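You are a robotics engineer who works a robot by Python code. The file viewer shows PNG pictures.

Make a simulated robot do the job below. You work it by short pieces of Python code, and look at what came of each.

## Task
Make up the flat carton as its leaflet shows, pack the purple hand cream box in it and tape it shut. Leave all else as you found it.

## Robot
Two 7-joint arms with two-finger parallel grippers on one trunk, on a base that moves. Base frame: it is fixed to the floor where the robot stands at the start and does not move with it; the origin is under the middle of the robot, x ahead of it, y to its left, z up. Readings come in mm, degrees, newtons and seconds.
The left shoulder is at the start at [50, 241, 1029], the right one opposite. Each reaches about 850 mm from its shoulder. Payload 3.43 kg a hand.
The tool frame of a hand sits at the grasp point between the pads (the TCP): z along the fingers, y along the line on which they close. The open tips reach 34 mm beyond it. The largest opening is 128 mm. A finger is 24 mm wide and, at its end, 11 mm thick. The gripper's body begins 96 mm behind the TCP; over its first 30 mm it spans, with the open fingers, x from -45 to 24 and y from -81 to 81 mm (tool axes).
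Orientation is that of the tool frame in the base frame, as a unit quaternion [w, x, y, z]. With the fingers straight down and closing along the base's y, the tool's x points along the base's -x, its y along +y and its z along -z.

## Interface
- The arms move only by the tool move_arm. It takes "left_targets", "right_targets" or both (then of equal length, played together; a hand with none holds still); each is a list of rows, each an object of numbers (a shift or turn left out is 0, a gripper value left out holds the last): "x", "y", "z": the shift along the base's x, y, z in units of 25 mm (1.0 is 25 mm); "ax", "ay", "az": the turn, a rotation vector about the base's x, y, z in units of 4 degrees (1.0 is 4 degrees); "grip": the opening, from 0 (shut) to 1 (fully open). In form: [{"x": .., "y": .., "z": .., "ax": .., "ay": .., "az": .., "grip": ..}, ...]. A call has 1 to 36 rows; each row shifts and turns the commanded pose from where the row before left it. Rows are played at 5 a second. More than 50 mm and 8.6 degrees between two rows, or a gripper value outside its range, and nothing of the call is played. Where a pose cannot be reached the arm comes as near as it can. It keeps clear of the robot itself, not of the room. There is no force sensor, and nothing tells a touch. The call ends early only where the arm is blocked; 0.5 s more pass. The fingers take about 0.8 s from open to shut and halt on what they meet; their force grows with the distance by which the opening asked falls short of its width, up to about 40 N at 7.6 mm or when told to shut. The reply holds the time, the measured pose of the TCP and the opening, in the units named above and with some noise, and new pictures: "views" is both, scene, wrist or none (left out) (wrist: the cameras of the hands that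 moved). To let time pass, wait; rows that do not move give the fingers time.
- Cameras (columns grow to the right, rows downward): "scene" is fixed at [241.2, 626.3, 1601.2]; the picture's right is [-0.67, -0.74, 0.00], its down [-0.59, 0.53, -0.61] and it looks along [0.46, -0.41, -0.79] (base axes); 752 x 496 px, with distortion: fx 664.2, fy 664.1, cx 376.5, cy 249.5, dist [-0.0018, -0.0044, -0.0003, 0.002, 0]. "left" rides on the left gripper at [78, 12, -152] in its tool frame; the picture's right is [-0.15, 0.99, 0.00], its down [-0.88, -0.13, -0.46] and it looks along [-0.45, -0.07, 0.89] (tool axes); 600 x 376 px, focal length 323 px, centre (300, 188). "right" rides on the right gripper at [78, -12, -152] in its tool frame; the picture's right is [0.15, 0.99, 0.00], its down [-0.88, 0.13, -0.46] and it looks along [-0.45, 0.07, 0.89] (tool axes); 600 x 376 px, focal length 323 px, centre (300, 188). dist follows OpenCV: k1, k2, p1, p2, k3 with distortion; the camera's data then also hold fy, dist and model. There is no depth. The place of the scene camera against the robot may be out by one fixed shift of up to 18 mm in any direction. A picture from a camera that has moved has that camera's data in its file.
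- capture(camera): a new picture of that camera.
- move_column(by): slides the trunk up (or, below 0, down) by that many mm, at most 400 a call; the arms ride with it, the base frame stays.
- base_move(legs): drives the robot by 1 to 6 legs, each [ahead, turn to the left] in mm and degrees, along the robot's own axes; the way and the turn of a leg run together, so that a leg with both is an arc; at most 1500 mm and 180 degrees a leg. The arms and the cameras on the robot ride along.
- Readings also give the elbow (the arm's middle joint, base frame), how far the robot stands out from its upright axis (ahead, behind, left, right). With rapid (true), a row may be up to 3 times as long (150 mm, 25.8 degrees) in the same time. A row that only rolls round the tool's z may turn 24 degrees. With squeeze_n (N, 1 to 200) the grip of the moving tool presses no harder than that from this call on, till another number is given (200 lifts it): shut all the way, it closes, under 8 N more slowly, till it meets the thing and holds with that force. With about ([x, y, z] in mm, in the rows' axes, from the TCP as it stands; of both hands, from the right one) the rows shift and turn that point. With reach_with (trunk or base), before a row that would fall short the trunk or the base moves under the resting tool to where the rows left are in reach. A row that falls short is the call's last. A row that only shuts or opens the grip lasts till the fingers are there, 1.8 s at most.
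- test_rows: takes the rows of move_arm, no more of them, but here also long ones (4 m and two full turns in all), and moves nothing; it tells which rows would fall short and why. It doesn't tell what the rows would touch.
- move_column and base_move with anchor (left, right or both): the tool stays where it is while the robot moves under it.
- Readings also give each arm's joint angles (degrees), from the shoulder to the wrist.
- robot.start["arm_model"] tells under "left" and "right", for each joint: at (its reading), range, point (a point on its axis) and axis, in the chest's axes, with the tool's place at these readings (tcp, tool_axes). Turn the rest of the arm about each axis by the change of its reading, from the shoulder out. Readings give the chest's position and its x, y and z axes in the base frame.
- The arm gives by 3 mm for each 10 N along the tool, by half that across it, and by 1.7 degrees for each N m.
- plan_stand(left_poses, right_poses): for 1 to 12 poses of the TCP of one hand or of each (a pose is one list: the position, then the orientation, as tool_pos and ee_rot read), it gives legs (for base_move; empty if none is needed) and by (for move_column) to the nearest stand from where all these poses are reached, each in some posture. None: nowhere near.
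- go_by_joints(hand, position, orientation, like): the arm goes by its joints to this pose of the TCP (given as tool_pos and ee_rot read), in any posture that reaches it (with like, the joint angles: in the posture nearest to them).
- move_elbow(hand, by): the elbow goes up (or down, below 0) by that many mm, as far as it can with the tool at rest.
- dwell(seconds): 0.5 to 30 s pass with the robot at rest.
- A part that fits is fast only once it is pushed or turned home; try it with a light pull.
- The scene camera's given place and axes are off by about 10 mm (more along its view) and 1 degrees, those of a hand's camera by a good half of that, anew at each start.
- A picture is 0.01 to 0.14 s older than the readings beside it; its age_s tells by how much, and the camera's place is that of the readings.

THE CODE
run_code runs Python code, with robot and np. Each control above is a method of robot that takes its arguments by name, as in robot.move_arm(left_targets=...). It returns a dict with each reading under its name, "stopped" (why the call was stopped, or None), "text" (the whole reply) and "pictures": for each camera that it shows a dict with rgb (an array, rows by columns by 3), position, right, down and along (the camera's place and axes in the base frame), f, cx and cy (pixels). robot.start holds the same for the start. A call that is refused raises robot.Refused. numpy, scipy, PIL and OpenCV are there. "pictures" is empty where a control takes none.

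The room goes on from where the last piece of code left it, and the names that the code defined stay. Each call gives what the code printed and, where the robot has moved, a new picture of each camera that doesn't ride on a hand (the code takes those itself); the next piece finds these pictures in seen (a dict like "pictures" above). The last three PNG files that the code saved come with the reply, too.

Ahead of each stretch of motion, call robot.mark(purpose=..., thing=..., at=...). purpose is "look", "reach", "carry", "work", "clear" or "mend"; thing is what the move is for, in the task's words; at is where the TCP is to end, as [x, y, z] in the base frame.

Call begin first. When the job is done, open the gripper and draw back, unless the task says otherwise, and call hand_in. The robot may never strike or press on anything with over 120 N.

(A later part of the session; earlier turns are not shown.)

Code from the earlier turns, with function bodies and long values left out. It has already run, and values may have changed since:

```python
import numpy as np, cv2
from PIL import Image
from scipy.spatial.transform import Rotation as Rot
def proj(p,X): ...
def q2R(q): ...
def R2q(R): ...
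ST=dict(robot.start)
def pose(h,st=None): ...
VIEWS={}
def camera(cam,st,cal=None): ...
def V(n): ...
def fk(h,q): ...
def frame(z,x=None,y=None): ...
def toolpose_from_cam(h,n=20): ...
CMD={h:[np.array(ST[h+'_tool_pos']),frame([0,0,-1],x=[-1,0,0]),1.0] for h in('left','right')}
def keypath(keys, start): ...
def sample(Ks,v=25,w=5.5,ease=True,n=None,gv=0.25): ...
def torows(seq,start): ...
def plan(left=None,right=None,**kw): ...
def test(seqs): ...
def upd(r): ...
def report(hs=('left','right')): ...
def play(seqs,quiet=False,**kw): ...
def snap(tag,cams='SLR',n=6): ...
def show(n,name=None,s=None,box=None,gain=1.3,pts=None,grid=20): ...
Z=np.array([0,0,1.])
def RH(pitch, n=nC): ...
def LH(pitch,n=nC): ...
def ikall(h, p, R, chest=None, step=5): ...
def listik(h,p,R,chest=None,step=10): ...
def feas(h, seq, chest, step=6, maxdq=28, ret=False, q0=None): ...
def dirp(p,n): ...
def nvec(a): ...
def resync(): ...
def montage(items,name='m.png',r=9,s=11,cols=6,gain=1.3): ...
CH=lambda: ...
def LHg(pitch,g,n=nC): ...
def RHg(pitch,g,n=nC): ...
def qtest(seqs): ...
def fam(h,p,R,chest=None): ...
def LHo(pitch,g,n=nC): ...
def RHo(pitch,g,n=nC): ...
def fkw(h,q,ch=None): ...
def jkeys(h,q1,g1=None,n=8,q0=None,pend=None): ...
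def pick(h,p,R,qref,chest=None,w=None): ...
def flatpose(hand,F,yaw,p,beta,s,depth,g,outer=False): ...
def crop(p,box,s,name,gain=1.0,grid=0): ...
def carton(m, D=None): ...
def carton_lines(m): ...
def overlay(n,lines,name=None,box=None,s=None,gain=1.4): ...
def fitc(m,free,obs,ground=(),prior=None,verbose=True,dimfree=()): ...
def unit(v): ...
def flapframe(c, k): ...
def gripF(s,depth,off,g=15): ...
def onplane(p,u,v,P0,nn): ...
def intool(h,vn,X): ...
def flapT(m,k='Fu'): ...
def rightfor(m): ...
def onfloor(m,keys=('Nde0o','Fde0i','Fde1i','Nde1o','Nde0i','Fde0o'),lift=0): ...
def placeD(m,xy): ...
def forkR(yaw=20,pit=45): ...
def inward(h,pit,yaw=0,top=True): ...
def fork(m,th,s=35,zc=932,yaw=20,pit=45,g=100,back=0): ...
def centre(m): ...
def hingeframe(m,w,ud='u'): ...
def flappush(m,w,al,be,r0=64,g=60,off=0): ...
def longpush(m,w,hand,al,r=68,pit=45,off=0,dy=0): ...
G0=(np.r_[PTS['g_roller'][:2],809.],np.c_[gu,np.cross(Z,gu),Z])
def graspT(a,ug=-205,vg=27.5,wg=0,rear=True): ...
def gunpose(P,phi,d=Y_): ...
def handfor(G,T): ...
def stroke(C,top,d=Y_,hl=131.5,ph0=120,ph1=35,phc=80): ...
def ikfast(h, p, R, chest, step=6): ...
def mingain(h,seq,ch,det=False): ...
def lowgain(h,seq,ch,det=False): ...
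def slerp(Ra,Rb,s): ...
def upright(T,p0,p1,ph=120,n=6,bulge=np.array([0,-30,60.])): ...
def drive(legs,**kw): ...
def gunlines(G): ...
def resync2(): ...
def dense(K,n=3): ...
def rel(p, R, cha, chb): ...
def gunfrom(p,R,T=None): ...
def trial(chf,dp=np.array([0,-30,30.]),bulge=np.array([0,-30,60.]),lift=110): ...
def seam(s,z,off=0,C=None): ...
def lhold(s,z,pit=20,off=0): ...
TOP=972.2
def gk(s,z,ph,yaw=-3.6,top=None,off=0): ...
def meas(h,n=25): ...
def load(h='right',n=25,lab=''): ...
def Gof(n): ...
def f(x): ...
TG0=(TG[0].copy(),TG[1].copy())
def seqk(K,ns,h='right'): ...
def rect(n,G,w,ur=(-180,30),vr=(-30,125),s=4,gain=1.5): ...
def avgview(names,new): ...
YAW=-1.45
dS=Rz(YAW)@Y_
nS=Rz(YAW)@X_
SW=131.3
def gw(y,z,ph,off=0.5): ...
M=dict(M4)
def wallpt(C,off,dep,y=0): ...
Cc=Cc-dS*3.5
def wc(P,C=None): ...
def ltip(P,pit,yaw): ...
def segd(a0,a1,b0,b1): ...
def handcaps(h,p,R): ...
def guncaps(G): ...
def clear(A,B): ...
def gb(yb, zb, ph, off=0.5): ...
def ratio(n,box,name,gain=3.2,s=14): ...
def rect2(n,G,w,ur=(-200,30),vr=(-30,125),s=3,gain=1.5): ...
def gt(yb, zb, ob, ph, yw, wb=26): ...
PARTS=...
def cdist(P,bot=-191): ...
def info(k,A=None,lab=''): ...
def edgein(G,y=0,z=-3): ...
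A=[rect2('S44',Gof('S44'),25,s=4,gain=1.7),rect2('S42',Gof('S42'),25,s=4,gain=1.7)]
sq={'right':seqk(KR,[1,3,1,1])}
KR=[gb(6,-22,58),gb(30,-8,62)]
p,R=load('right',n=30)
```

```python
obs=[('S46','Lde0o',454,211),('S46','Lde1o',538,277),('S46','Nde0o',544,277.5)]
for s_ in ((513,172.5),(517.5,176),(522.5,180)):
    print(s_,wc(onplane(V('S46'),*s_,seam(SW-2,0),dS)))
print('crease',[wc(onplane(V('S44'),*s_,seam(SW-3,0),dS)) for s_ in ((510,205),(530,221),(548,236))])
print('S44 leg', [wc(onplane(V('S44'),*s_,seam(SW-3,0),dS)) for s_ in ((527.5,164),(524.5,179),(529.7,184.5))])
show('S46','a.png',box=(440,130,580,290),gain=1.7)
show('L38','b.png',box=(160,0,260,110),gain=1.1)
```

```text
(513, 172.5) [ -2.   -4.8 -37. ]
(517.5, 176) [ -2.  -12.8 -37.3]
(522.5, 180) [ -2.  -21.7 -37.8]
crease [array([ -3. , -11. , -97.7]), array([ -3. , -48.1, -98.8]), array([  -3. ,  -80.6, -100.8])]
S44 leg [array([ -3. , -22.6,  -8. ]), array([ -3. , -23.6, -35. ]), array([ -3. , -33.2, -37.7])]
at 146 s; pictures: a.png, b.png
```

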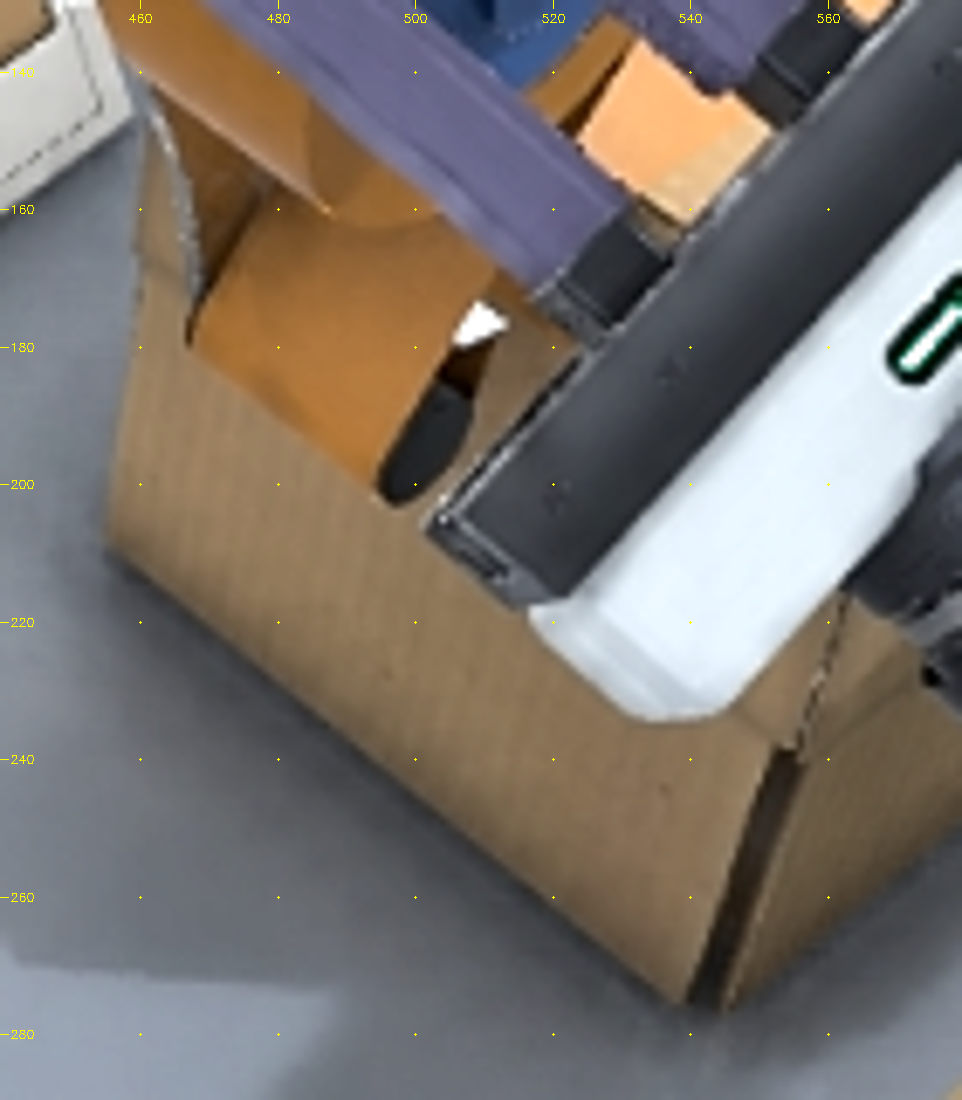

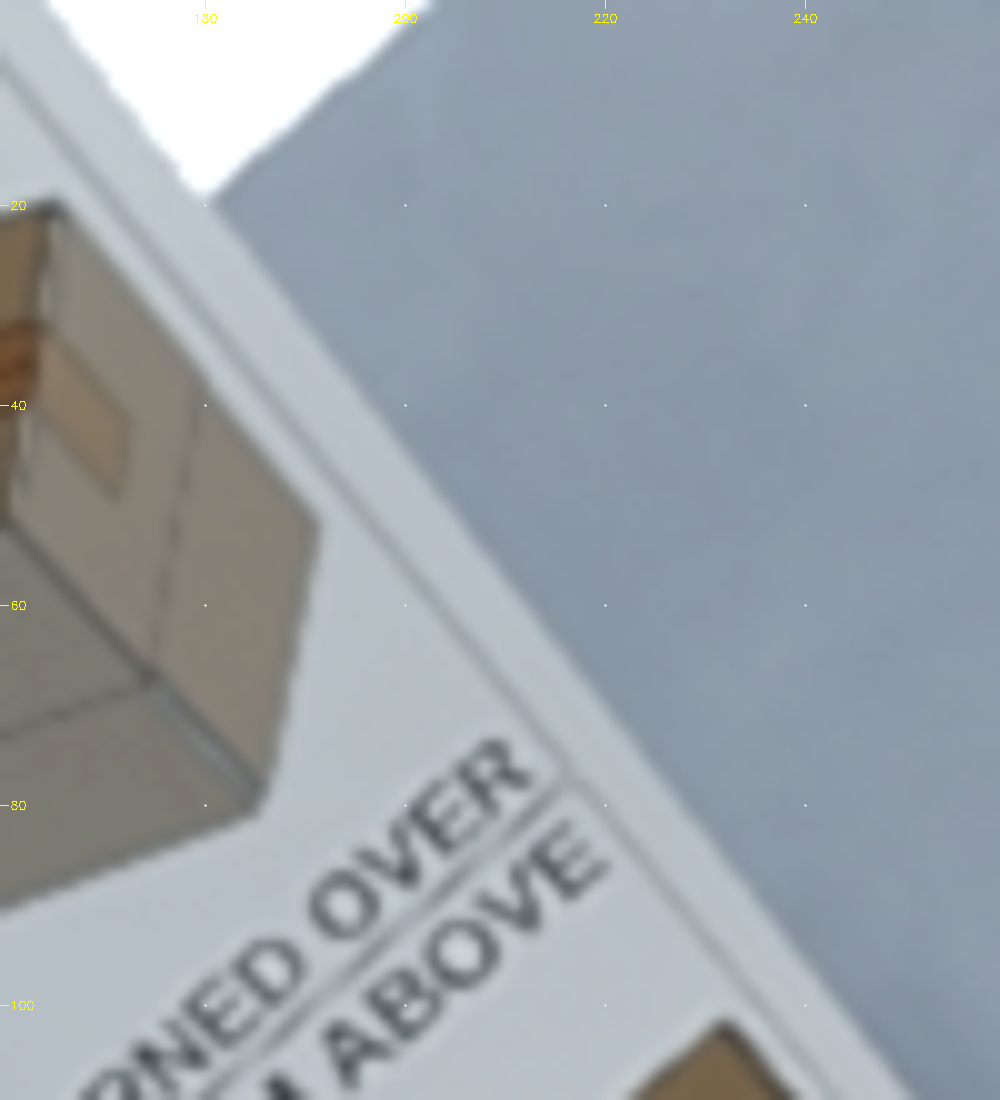

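```python
Cc=Cc-dS*2; M['y']-=2
KR=[gw(18,-24,47),gw(10,-24,46),gw(5,-24.5,45),gw(5,-49,45)]
sq={'right':seqk(KR,[3,1,1,3])}
for k in sq['right']: info(k)
robot.mark(purpose='mend',thing='tape on the end wall',at=[float(v) for v in KR[-1][0]])
play(sq,quiet=True)
p,R=load('right',n=40); info((p,R))
snap('47',n=16)
ratio('S47',(490,140,550,210),'a.png',gain=2.4,s=12)
```

```text
{'roller': np.float64(26.0), 'blade': np.float64(24.0), 'roll': np.float64(51.1), 'run': np.float64(34.4)} anchor [31.1 25.1 11.5] angle 56.4
 {'roller': np.float64(16.0), 'blade': np.float64(16.3), 'roll': np.float64(52.3), 'run': np.float64(29.3)} anchor [28.8 13.  11.5] angle 46.6
 {'roller': np.float64(6.0), 'blade': np.float64(10.0), 'roll': np.float64(52.6), 'run': np.float64(23.1)} anchor [24.7  1.6 11.5] angle 32.6
 {'roller': np.float64(-2.0), 'blade': np.float64(5.5), 'roll': np.float64(49.6), 'run': np.float64(15.8)} anchor [19.2 -4.6 11.5] angle 383.9
 {'roller': np.float64(-7.0), 'blade': np.float64(3.6), 'roll': np.float64(47.4), 'run': np.float64(11.3)} anchor [15.2 -8.1 11.5] angle 376.0
 {'roller': np.float64(-7.0), 'blade': np.float64(-3.1), 'roll': np.float64(39.9), 'run': np.float64(9.2)} anchor [ 9.4 -2.4 11.5] angle 436.0
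 {'roller': np.float64(-7.0), 'blade': np.float64(-3.6), 'roll': np.float64(32.6), 'run': np.float64(7.2)} anchor [ 3.7  3.4 11.5] angle 133.1
 {'roller': np.float64(-7.0), 'blade': np.float64(-3.6), 'roll': np.float64(25.3), 'run': np.float64(5.1)} anchor [-2.1  9.2 11.5] angle 193.0
 right dp [-0.6  1.6 -0.1] drot [ 1.12 -0.2   0.58] roller s 141.3 off 1.5 z 920.9 (moved [ 1.1  5.  -2.3]) phi 46.1
 {'roller': np.float64(-2.2), 'blade': np.float64(0.6), 'roll': np.float64(25.1), 'run': np.float64(8.2)} anchor [-0.6 14.3 12.5] angle 149.5
at 148 s; pictures: scene, a.png
```

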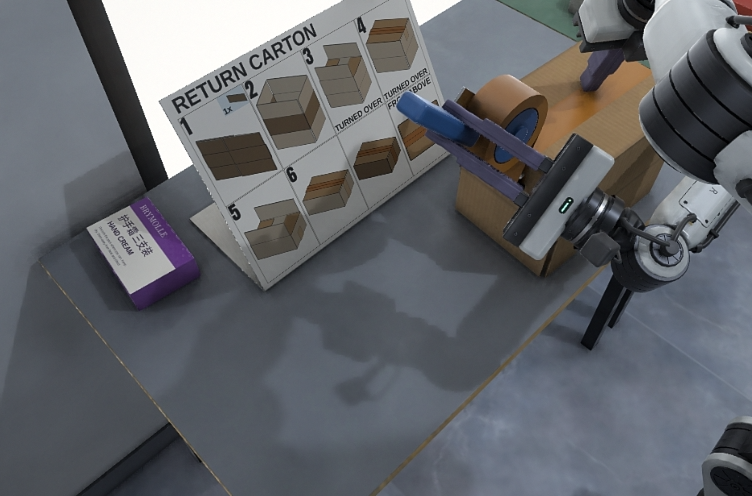

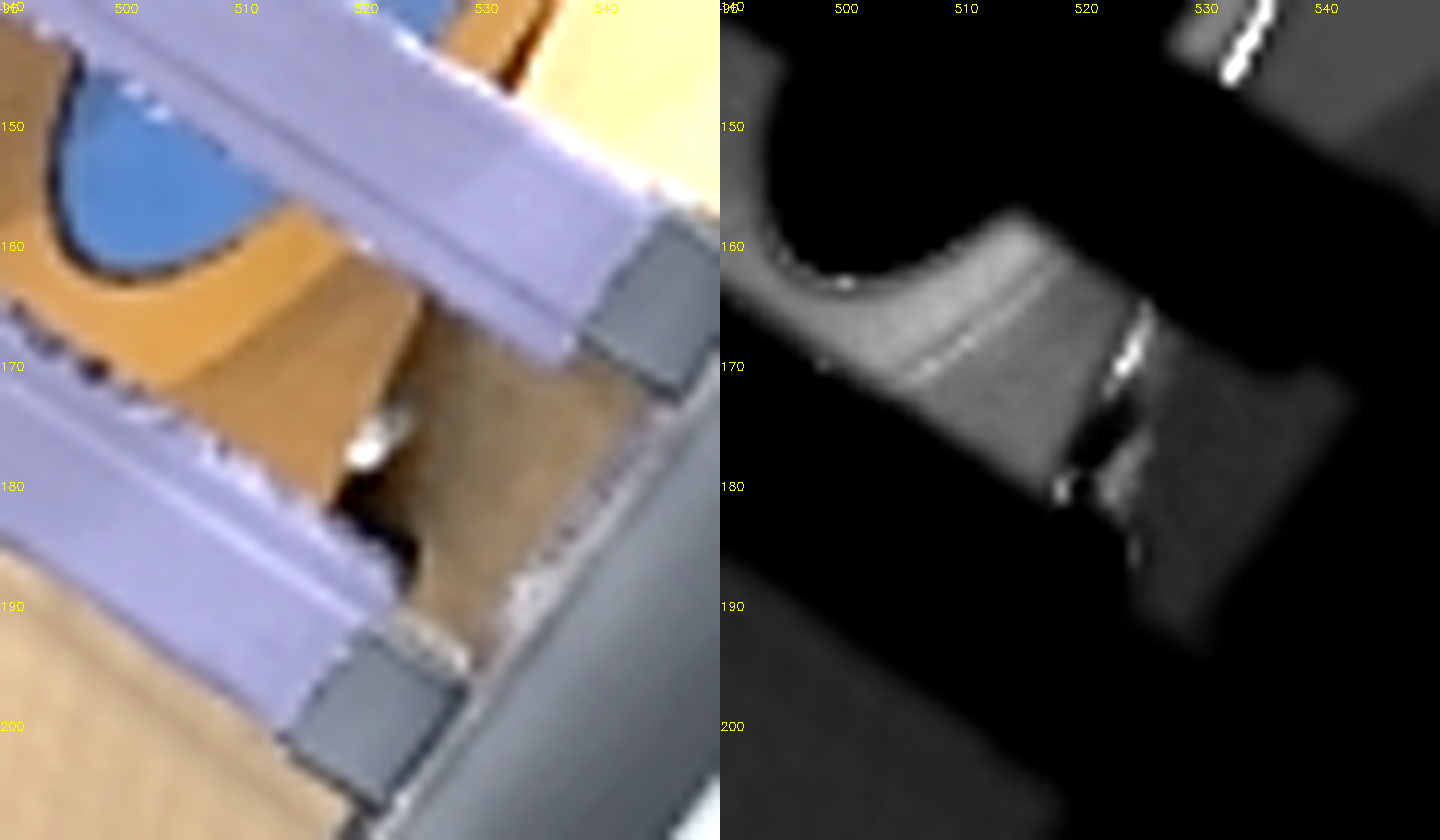

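```python
KR=[gw(9.5,-49.5,51),gb(-2.5,-24,58),gb(-4.5,-23.5,58.5)]
sq={'right':seqk(KR,[1,2,1])}
robot.mark(purpose='work',thing='tape gun blade, cut the tape',at=[float(v) for v in KR[-1][0]])
play(sq,quiet=True)
p,R=load('right',n=40); info((p,R),A=seam(SW,TOP-51,-11))
snap('48',n=16)
ratio('S48',(490,140,550,210),'a.png',gain=2.4,s=12)
```

```text
right dp [-0.8  3.2 -0.2] drot [ 0.49 -0.23  0.48] roller s 146.3 off 0.9 z 924.0 (moved [ 0.5  4.9 -0.8]) phi 59.0
 {'roller': np.float64(2.8), 'blade': np.float64(0.0), 'roll': np.float64(22.3), 'run': np.float64(3.3)} anchor [10.1 11.4 12. ] angle 100.5
at 149 s; pictures: scene, a.png
```

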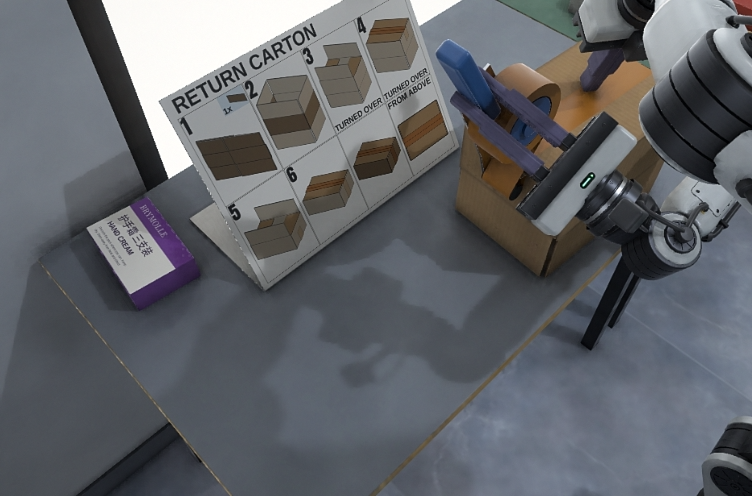

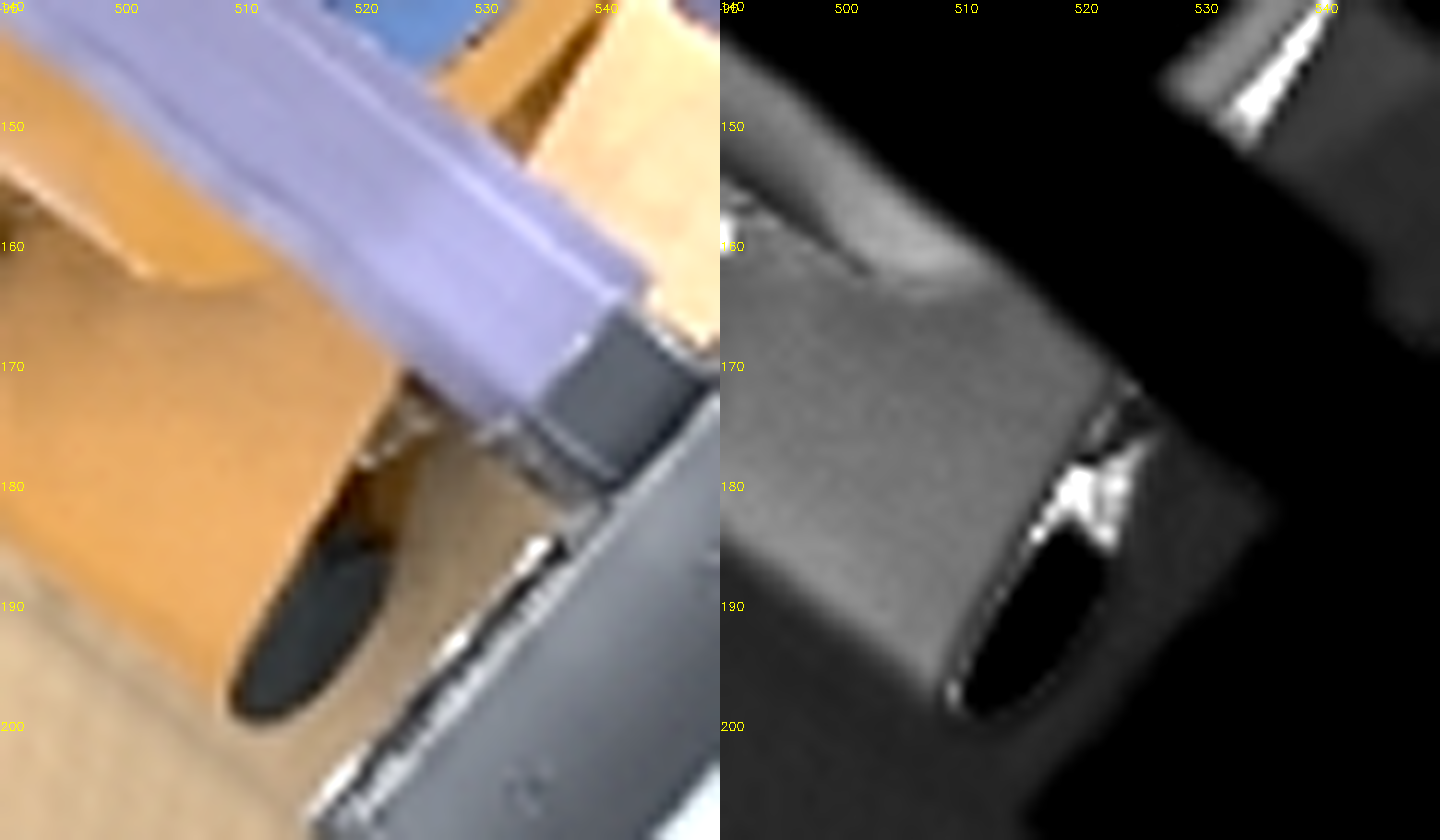

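```python
KR=[gb(6,-22,58.5),gb(32,8,64)]
robot.mark(purpose='clear',thing='tape gun',at=[float(v) for v in KR[-1][0]])
pL,RL=pose('left'); LC={**handcaps('left',pL,RL),'fa':(np.array(ST['left_elbow']),pL-236*RL[:,2],55),'ua':(np.array(ST['left_elbow']),np.array([61,235,1200.]),60)}
p,R,_=KR[-1]; print(clear(LC,{**handcaps('right',p,R),**guncaps(gunfrom(p,R))}))
KR[-1]=gb(34,-5,60); p,R,_=KR[-1]; print(clear(LC,{**handcaps('right',p,R),**guncaps(gunfrom(p,R))}))
play({'right':seqk(KR,[1,2])},quiet=True)
p,R=load('right',n=30)
snap('49',n=24)
ratio('S49',(470,130,550,215),'a.png',gain=2.2,s=9)
```

```text
(np.float64(36.500382963284395), 'fa', 'cam')
(np.float64(53.83414095404507), 'body', 'roll')
 right dp [-0.1  2.1  1.6] drot [-0.53 -0.23 -0.1 ] roller s 180.9 off 1.1 z 946.0 (moved [0.6 0.4 2.3]) phi 59.5
at 150 s; pictures: scene, a.png
```

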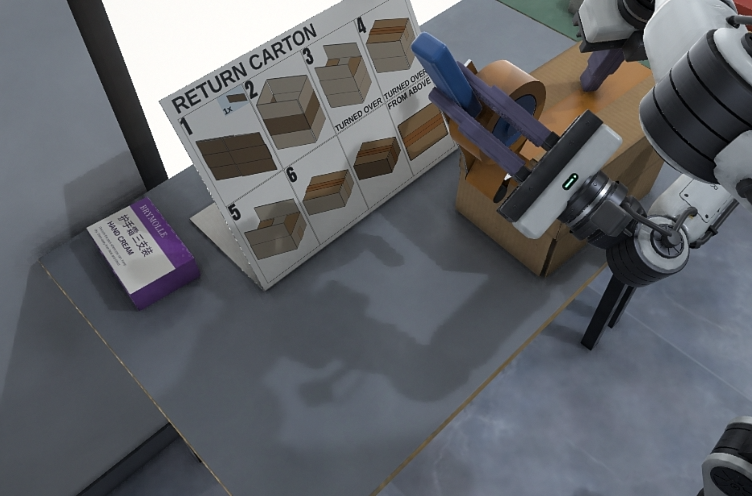

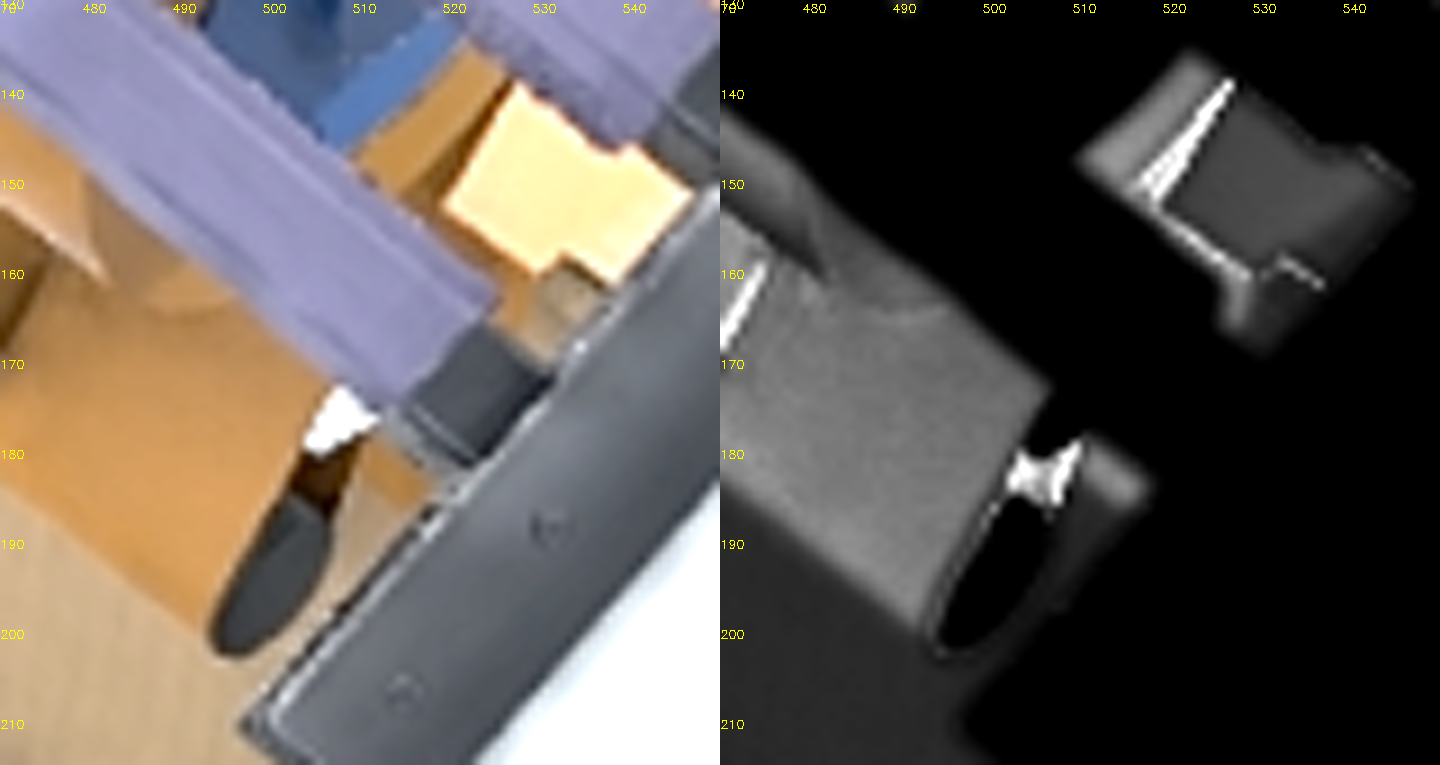

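```python
print(wc(onplane(V('S49'),510,183,seam(SW,0),dS)),wc(onplane(V('S49'),515,186.5,seam(SW,0),dS)))
pL,RL,_=CMD['left']; pR,RR=pose('right'); RC={**handcaps('right',pR,RR),**guncaps(gunfrom(pR,RR))}
KL=[(pL+np.array([-2,2,50.]),None,0.0),(np.array([590,-35,1175.]),inward('left',56,56),0.0),(np.array([545,110,1290.]),inward('left',42,48),0.1),(np.array([515,300,1305.]),inward('left',30,36),0.3),(np.array([530,385,1215.]),inward('left',24,22),0.5)]
sl=plan(left=KL,v=42,w=7.5)['left']
for p,R,g in sl[::2]:
    d=clear(handcaps('left',p,R),RC); print(p.round(),round(d[0]),d[1:])
test({'left':sl})
```

```text
[  0.   -3.8 -58.1] [  0.  -12.7 -57.7]
[ 602.  -91. 1019.] 56 ('body', 'roll')
[ 599.  -83. 1087.] 85 ('body', 'roll')
[ 592.  -45. 1160.] 109 ('body', 'body')
[ 578.    4. 1222.] 107 ('fing', 'roll')
[ 556.   69. 1275.] 123 ('fing', 'roll')
[ 538.  140. 1294.] 105 ('fing', 'handle')
[ 522.  224. 1302.] 70 ('fing', 'handle')
[ 515.  301. 1305.] 81 ('fing', 'handle')
[ 522.  359. 1259.] 85 ('fing', 'handle')
[ 530.  385. 1215.] 95 ('fing', 'handle')
TEST 19 rows: every row is in reach
at 150 s; pictures: scene
```

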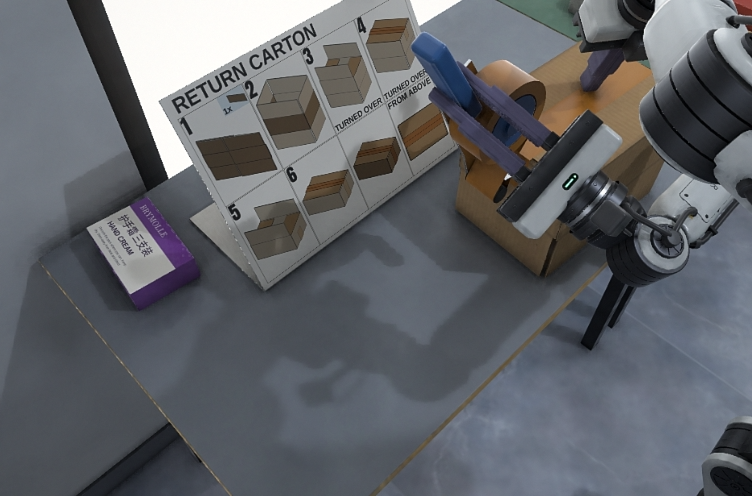

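```python
KL2=KL[:4]+[(np.array([535,360,1240.]),inward('left',25,22),0.5),(np.array([575,315,1120.]),inward('left',21,8),0.7),(np.array([595,235,1020.]),inward('left',20,0),0.8)]
sl=plan(left=KL2,v=42,w=7.5)['left']; print(len(sl))
KR=[gw(46,22,68),gk(70,32,84,yaw=YAW),gk(-90,32,106,yaw=YAW),gk(-205,22,120,yaw=0)]
sr=plan(right=KR,v=40,w=6.5)['right']; print(len(sr))
n0=13; N=max(len(sl),n0+len(sr))
sr=[list(CMD['right'])]*n0+sr; sr=sr+[sr[-1]]*(N-len(sr))
# stretch the left hand's last part so that both end together
tail=sample({'left':[sl[14]]+[[k[0],k[1],k[2]] for k in KL2[4:]]},n=N-15,v=42,w=7.5,ease=False)['left']; sl=sl[:15]+tail
for i in range(10,N):
    p,R,g=sl[i]; q,Q,_=sr[i]; G=gunfrom(q,Q)
    d=clear(handcaps('left',p,R),{**handcaps('right',q,Q),**guncaps(G)}); print(i,p.round(),round(d[0]),d[1:],'roller',wc(G[0]),round(min(cdist(G[0]+v@G[1].T) for v in PARTS.values())))
sq={'left':sl,'right':sr}; test(sq)
```

```text
24
18
10 [ 536.  153. 1296.] 96 ('fing', 'handle') roller [ 49.2   0.5 -28.4] 34
11 [ 527.  197. 1300.] 76 ('fing', 'handle') roller [ 49.2   0.5 -28.4] 34
12 [ 520.  241. 1303.] 69 ('fing', 'handle') roller [ 49.2   0.5 -28.4] 34
13 [ 516.  281. 1305.] 65 ('fing', 'handle') roller [ 50.1   0.5 -14.8] 36
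14 [ 516.  316. 1300.] 72 ('fing', 'handle') roller [49.3  0.5 11.1] 39
15 [ 521.  334. 1284.] 102 ('fing', 'handle') roller [41.2  0.5 23.5] 37
16 [ 526.  349. 1268.] 150 ('fing', 'handle') roller [20.6  0.4 26.8] 24
17 [ 532.  358. 1251.] 195 ('fing', 'body') roller [-7.4  0.2 29.3] 17
18 [ 537.  360. 1233.] 224 ('fing', 'body') roller [-37.6   0.1  31.1] 19
19 [ 544.  357. 1214.] 250 ('fing', 'body') roller [-65.1  -0.   32.1] 20
20 [ 551.  351. 1195.] 275 ('fing', 'body') roller [-91.2  -0.2  32.5] 20
21 [ 558.  343. 1175.] 300 ('fing', 'body') roller [-117.4   -0.4   32.4] 20
22 [ 564.  334. 1156.] 326 ('fing', 'body') roller [-143.8   -0.6   32. ] 20
23 [ 570.  324. 1137.] 351 ('fing', 'body') roller [-170.2   -0.6   31.7] 20
24 [ 575.  314. 1118.] 373 ('fing', 'plate') roller [-196.8   -0.5   31.6] 20
25 [ 580.  304. 1101.] 385 ('fing', 'plate') roller [-223.5    0.    32. ] 20
26 [ 583.  292. 1084.] 398 ('fing', 'plate') roller [-250.9    0.    31.2] 19
27 [ 587.  280. 1067.] 410 ('fing', 'plate') roller [-278.5   -0.    28.9] 17
28 [ 590.  266. 1051.] 422 ('fing', 'plate') roller [-306.3   -0.    25.8] 14
29 [ 593.  251. 1035.] 426 ('fing', 'plate') roller [-326.5   -0.    23.2] 11
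30 [ 595.  235. 1020.] 419 ('fing', 'plate') roller [-336.3   -0.    22. ] 10
TEST 31 rows: every row is in reach
at 150 s; pictures: scene
```

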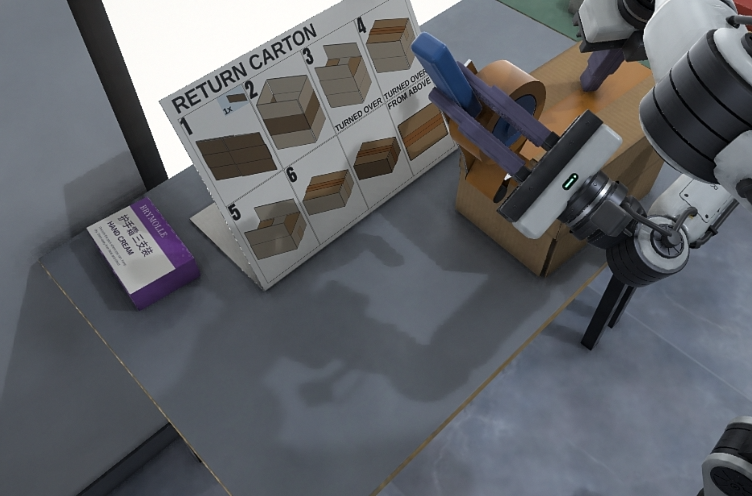

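```python
robot.mark(purpose='carry',thing='tape gun',at=[float(v) for v in sr[-1][0]])
play(sq)
snap('50')
show('S50','a.png',box=(430,10,730,300),gain=1.4)
show('L50','b.png',gain=1.3)
```

```text
left pos [ 596.5  232.2 1020.5] err [ 1.5 -2.8  0.5] rot err [-0.26 -0.18  0.03] gap 102.0 q [76.3, 35.8, -79.6, 39.2, -28.7, 89.7, -97.8] elb [299.9, 424.5, 1142.8]
right pos [ 575.5 -393.  1148.9] err [ 0.21 -0.23 -0.43] rot err [-0.2  -0.01 -0.46] gap 21.7 q [40.8, 84.0, -69.4, 126.8, -52.3, -75.7, -29.6] elb [173.6, -547.6, 1167.9]
t 156.4 chest [33.4, -11.0, 1200.1] base [33.2, -12.1, 5.3]
at 156 s; pictures: scene, a.png, b.png
```

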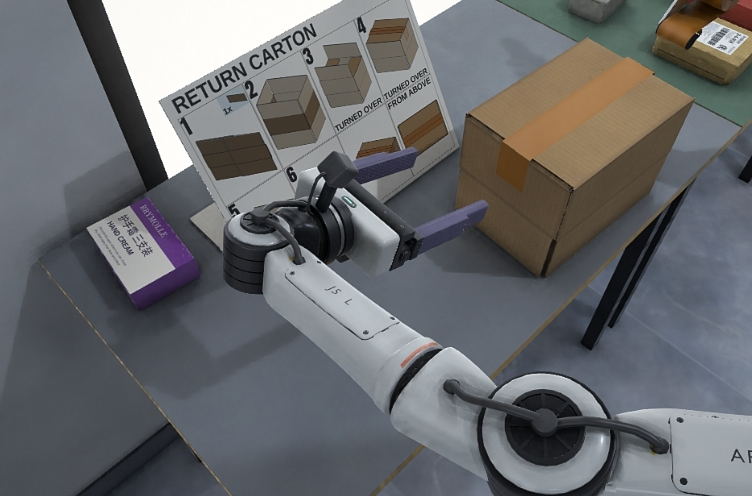

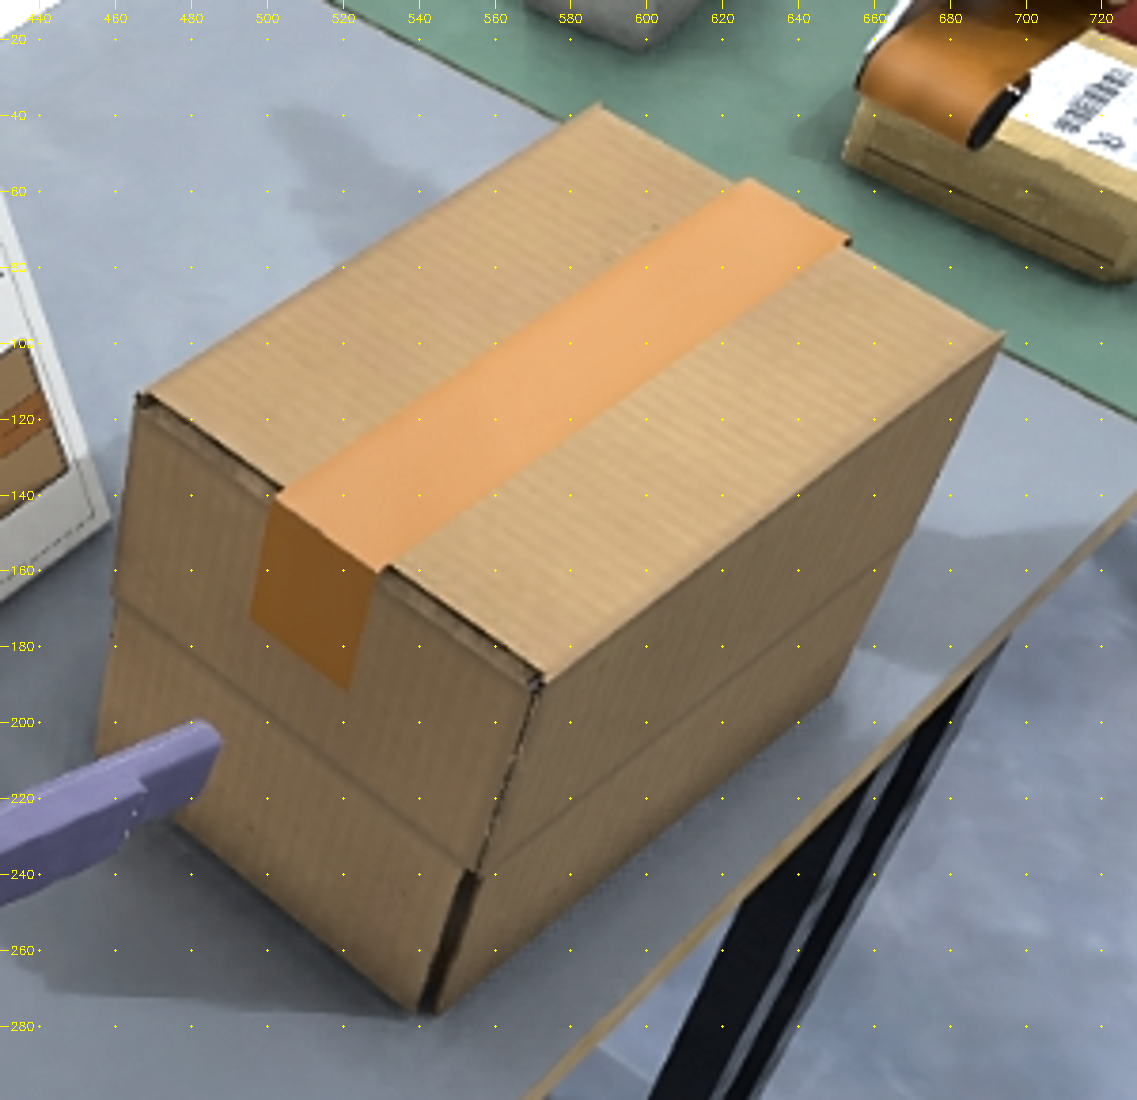

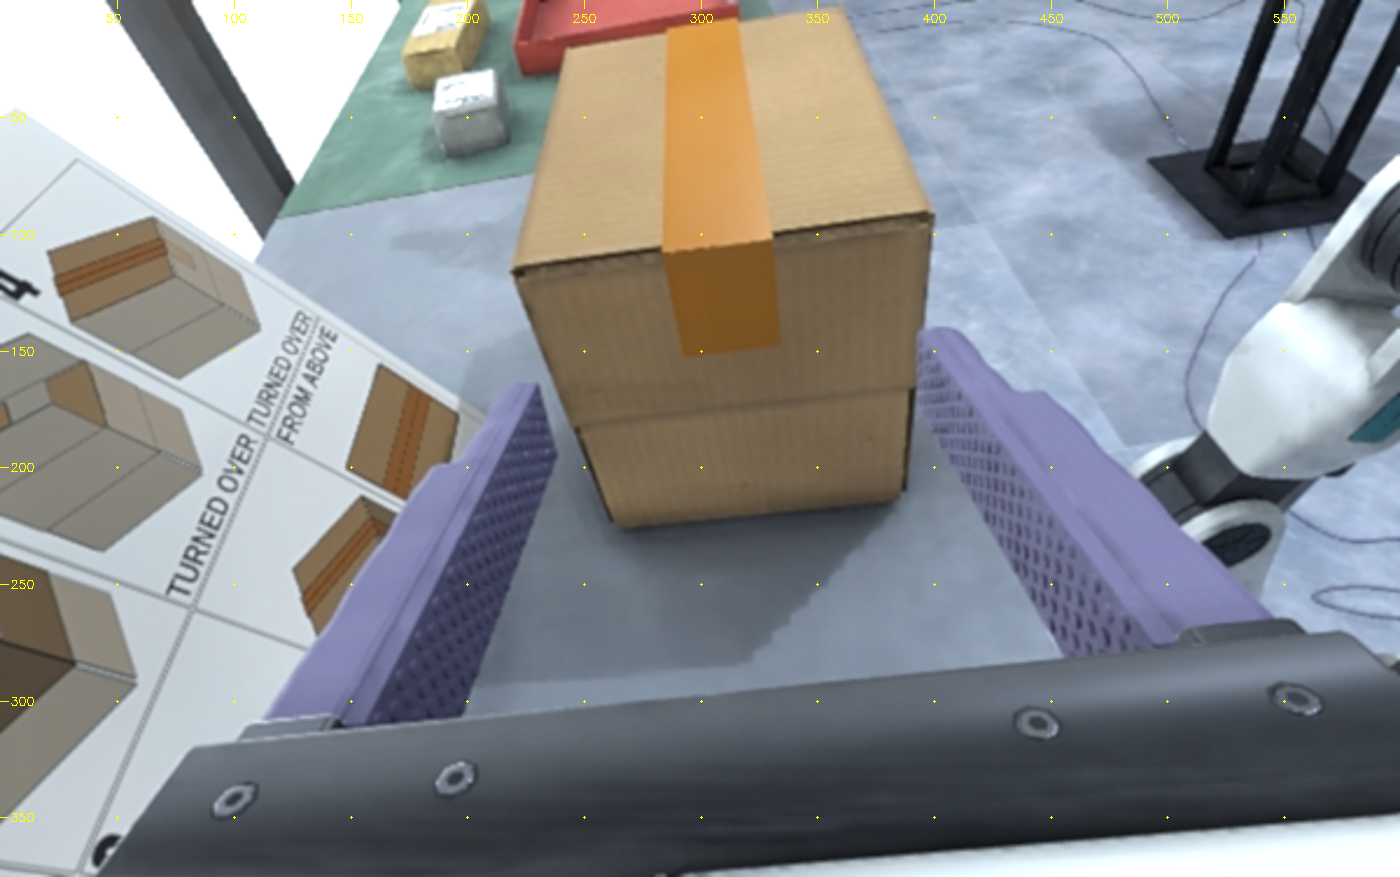

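```python
leg=seam(-SW-3,TOP-30)
def seen_from(h,p,R,P):
    st=dict(ST); st[h+'_tool_pos']=list(p); st[h+'_ee_rot']=R2q(R); c=camera(h,st); return proj(c,P)[0].round(),round((P-c['position'])@c['along']),(P-c['position']).round()
def unup(pA,RA,pB,RB,n=8):
    # reverse of the upright turn: from (pA,RA) upright to (pB,RB) lying
    K=upright(TG0,pB,pA,120,n=n); dA=Rot.from_matrix(RA@K[-1][1].T).as_rotvec(); R0=G0[1]@TG0[1]; dB=Rot.from_matrix(RB@R0.T).as_rotvec()
    K=[(pB,R0,None)]+K
    K=[(k[0],Rot.from_rotvec(dA*i/n+dB*(1-i/n)).as_matrix()@k[1],None) for i,k in enumerate(K)]
    return K[::-1][1:]
chA=CH(); chB=np.array([269.5,0,1200,-0.4])
pput,Rput=np.array([741.3,-321.6,821.6]),G0[1]@TG0[1]
for lab,(pA,RA),(pB,RB) in (('here',CMD['right'][:2],rel(pput+Z*110,Rput,chB,chA)),('after drive',rel(*CMD['right'][:2],chA,chB),(pput+Z*110,Rput))):
    print(lab,seen_from('right',pA,RA,leg))
    for k in unup(pA,RA,pB,RB): print('  ',k[0].round(),seen_from('right',k[0],k[1],leg),gunfrom(k[0],k[1])[0].round())
show('R50','a.png')
```

```text
here (array([101., 668.]), 183, array([ 184.,  198., -216.]))
   [ 570. -391. 1145.] (array([-25., 448.]), 222, array([ 184.,  194., -244.])) [ 545. -349.  949.]
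   [ 565. -387. 1137.] (array([-31., 237.]), 258, array([ 180.,  189., -264.])) [ 505. -443.  953.]
   [ 560. -380. 1123.] (array([58., 80.]), 287, array([ 171.,  182., -275.])) [ 496. -521.  994.]
   [ 555. -368. 1101.] (array([196.,   9.]), 304, array([ 158.,  172., -274.])) [ 529. -561. 1045.]
   [ 550. -353. 1069.] (array([334.,  28.]), 301, array([ 141.,  159., -262.])) [ 596. -549. 1074.]
   [ 545. -333. 1029.] (array([429., 117.]), 275, array([ 119.,  142., -238.])) [ 673. -485. 1061.]
   [ 540. -309.  982.] (array([455., 246.]), 226, array([  92.,  122., -203.])) [ 727. -381. 1003.]
   [ 535. -284.  932.] (array([405., 377.]), 163, array([  62.,   98., -158.])) [ 734. -257.  918.]
after drive (array([ 1385., -2357.]), -36, array([ -12.,  223., -216.]))
   [ 767. -431. 1145.] (array([-12111.,  11696.]), 6, array([ -14.,  218., -243.])) [ 746. -388.  949.]
   [ 763. -427. 1137.] (array([-1700.,   796.]), 52, array([ -20.,  214., -264.])) [ 698. -477.  953.]
   [ 760. -419. 1123.] (array([-776.,   -8.]), 98, array([ -30.,  208., -275.])) [ 682. -553.  994.]
   [ 756. -408. 1100.] (array([-269., -263.]), 139, array([ -44.,  199., -274.])) [ 711. -596. 1045.]
   [ 752. -391. 1069.] (array([  92., -308.]), 169, array([ -62.,  188., -262.])) [ 778. -591. 1074.]
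   [ 749. -371. 1028.] (array([ 347., -243.]), 183, array([ -85.,  173., -238.])) [ 861. -535. 1061.]
   [ 745. -347.  982.] (array([ 517., -126.]), 180, array([-112.,  156., -203.])) [ 924. -437. 1003.]
   [ 741. -322.  932.] (array([624.,   5.]), 165, array([-144.,  134., -158.])) [ 942. -315.  918.]
at 156 s; pictures: a.png
```

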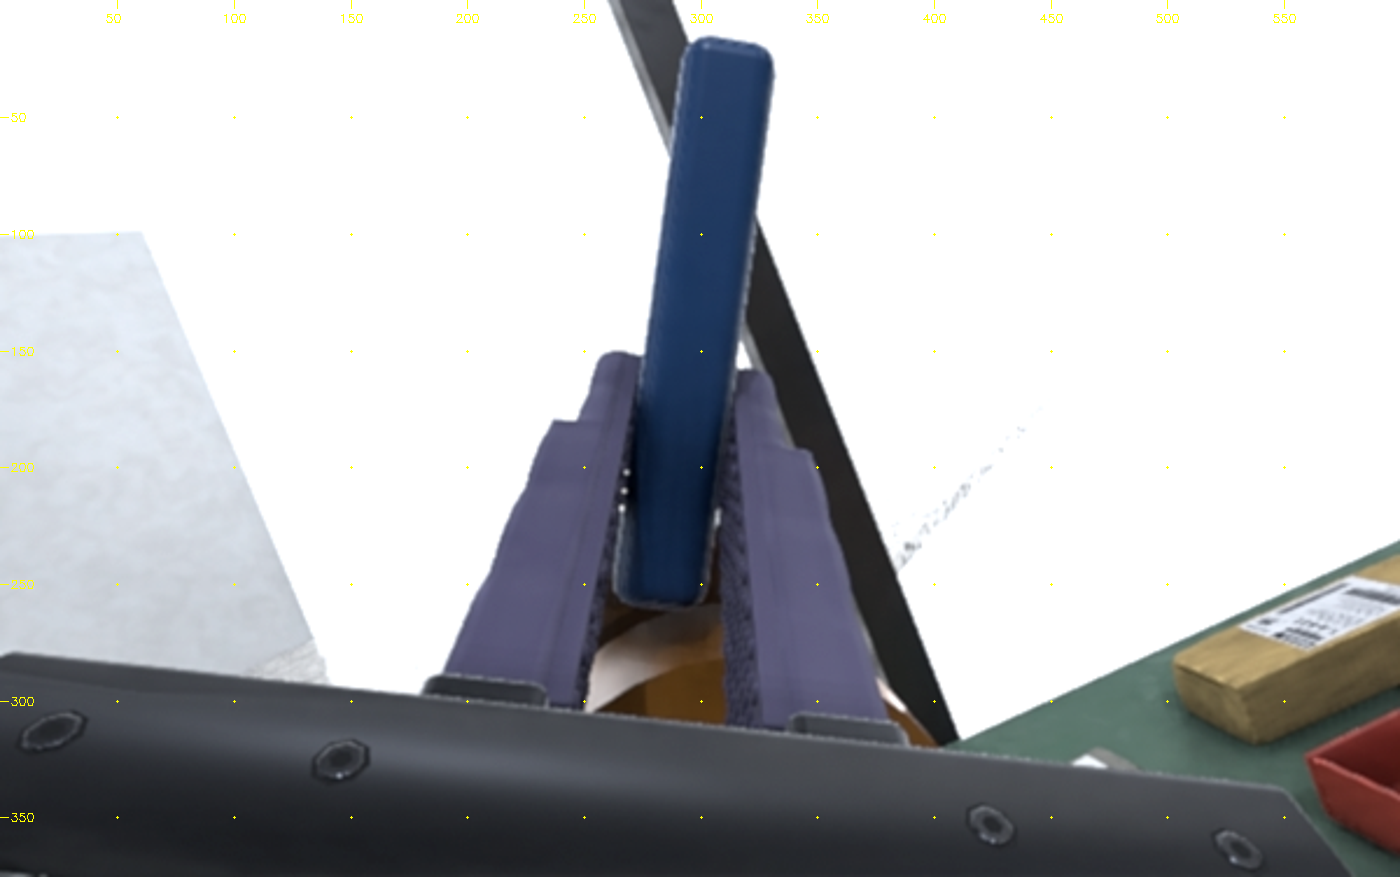

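```python
pB,RB=rel(pput+Z*110,Rput,chB,chA)
KU=unup(*CMD['right'][:2],pB,RB)
pE,RE=rel(pput,Rput,chB,chA)
test(plan(right=KU+[(pE,RE,None)],v=25,w=7.3))
```

```text
TEST 40 rows: every row is in reach
at 156 s; pictures: scene
```

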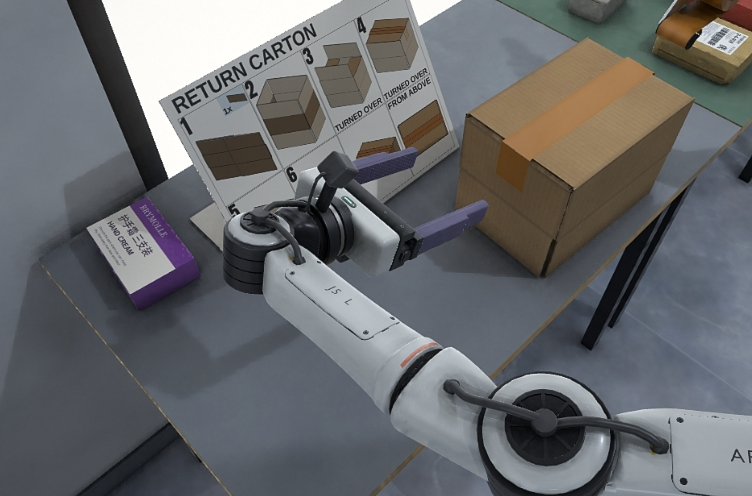

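```python
robot.mark(purpose='carry',thing='tape gun',at=[float(v) for v in pput])
play(plan(right=KU[:3],v=25,w=7.5))
snap('51')
show('R51','a.png',gain=1.5)
```

```text
right pos [ 558.  -376.8 1121.9] err [-2.11  2.96 -1.25] rot err [0.34 0.05 0.08] gap 21.7 q [29.5, 115.1, -48.3, 121.5, -114.3, -9.7, -10.2] elb [84.6, -535.5, 1309.7]
t 159.9 chest [33.0, -10.2, 1201.8] base [33.2, -12.1, 5.3]
at 160 s; pictures: scene, a.png
```

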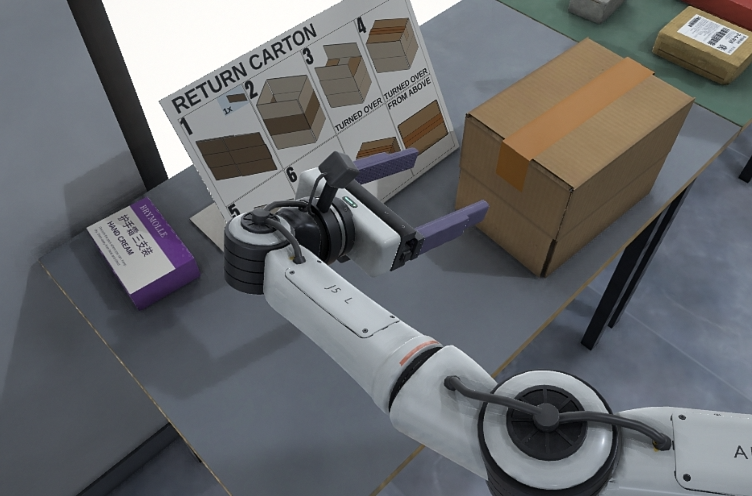

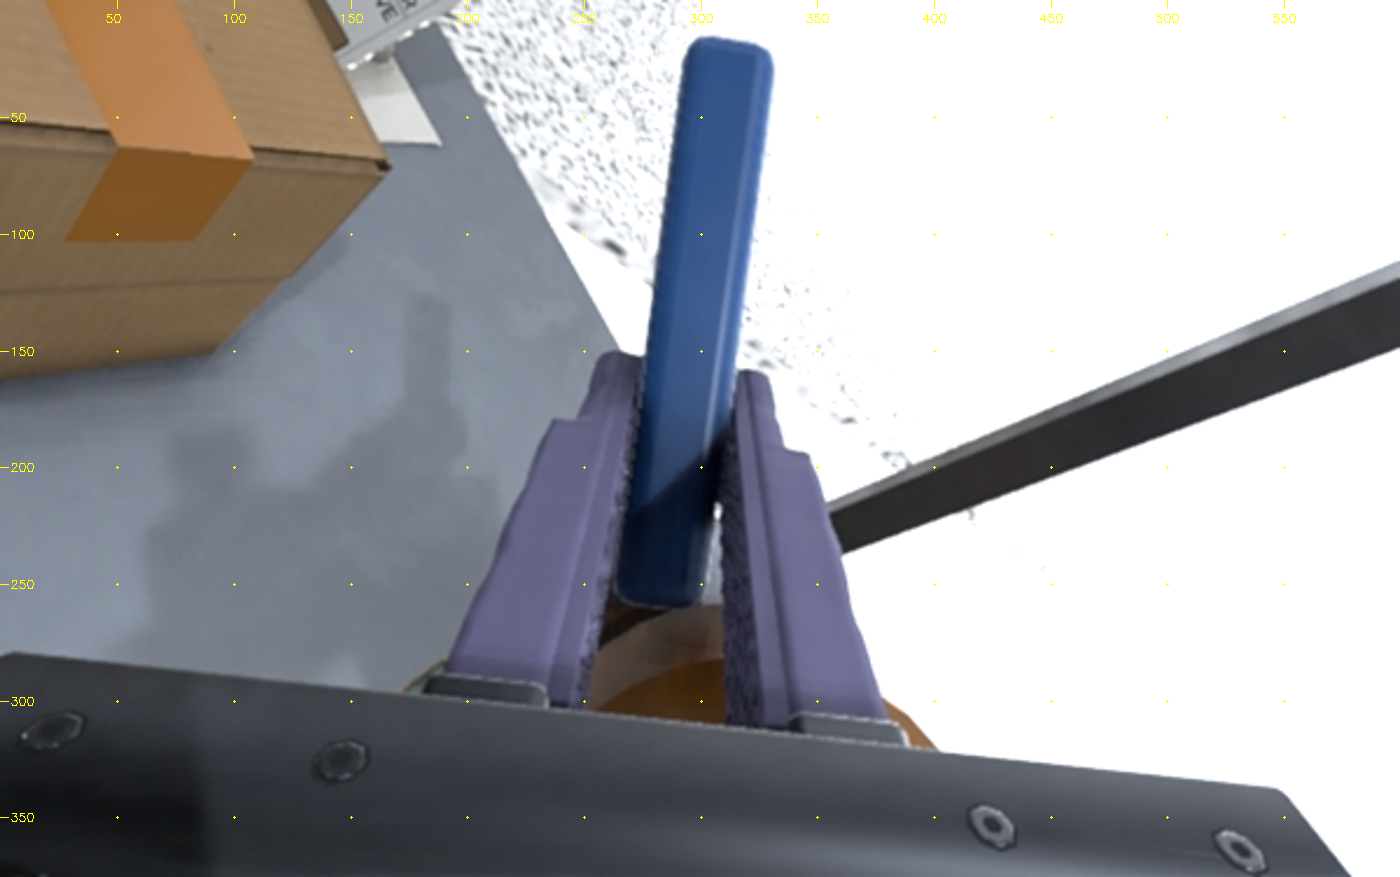

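```python
print(wc(onplane(V('R51'),55,102.5,seam(-SW-3,0),dS)))
cr=np.array([936,482,820.]); best=[]
for n in VIEWS:
    p=V(n); d=cr-p['position']; z=d@p['along']
    if z<50 or n[0]=='S': continue
    uv=proj(p,cr)[0]; H,W=p['rgb'].shape[:2]
    if -30<uv[0]<W+30 and 0<uv[1]<330: best.append((round(np.linalg.norm(d)),n,uv.round(),unit(d).round(2)))
for b in sorted(best,key=lambda x:x[0])[:14]: print(b)
show('S50','a.png',box=(70,180,230,320),gain=1.4)
show('S34','b.png',box=(140,0,480,310),gain=1.3)
```

```text
[-265.6    6.7  -64.6]
(636, 'R37', array([ 33., 143.]), array([ 0.81,  0.41, -0.41]))
(636, 'R38', array([ 33., 144.]), array([ 0.81,  0.41, -0.42]))
(638, 'R41', array([ 29., 146.]), array([ 0.81,  0.42, -0.41]))
(642, 'R35', array([ 27., 150.]), array([ 0.81,  0.4 , -0.44]))
(642, 'R36', array([ 27., 150.]), array([ 0.81,  0.43, -0.41]))
(644, 'R47', array([ 25., 145.]), array([ 0.8 ,  0.43, -0.42]))
(647, 'R43', array([ 17., 162.]), array([ 0.8 ,  0.44, -0.41]))
(649, 'R40', array([ 21., 147.]), array([ 0.8 ,  0.41, -0.43]))
(653, 'R39', array([ 11., 157.]), array([ 0.79,  0.4 , -0.47]))
(666, 'R49', array([ -2., 229.]), array([ 0.78,  0.41, -0.48]))
(671, 'R46', array([ -4., 234.]), array([ 0.77,  0.43, -0.47]))
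(672, 'R48', array([ -7., 202.]), array([ 0.77,  0.46, -0.44]))
(675, 'R45', array([ -7., 201.]), array([ 0.77,  0.46, -0.44]))
(676, 'R42', array([ -4., 226.]), array([ 0.77,  0.47, -0.43]))
at 160 s; pictures: a.png, b.png
```

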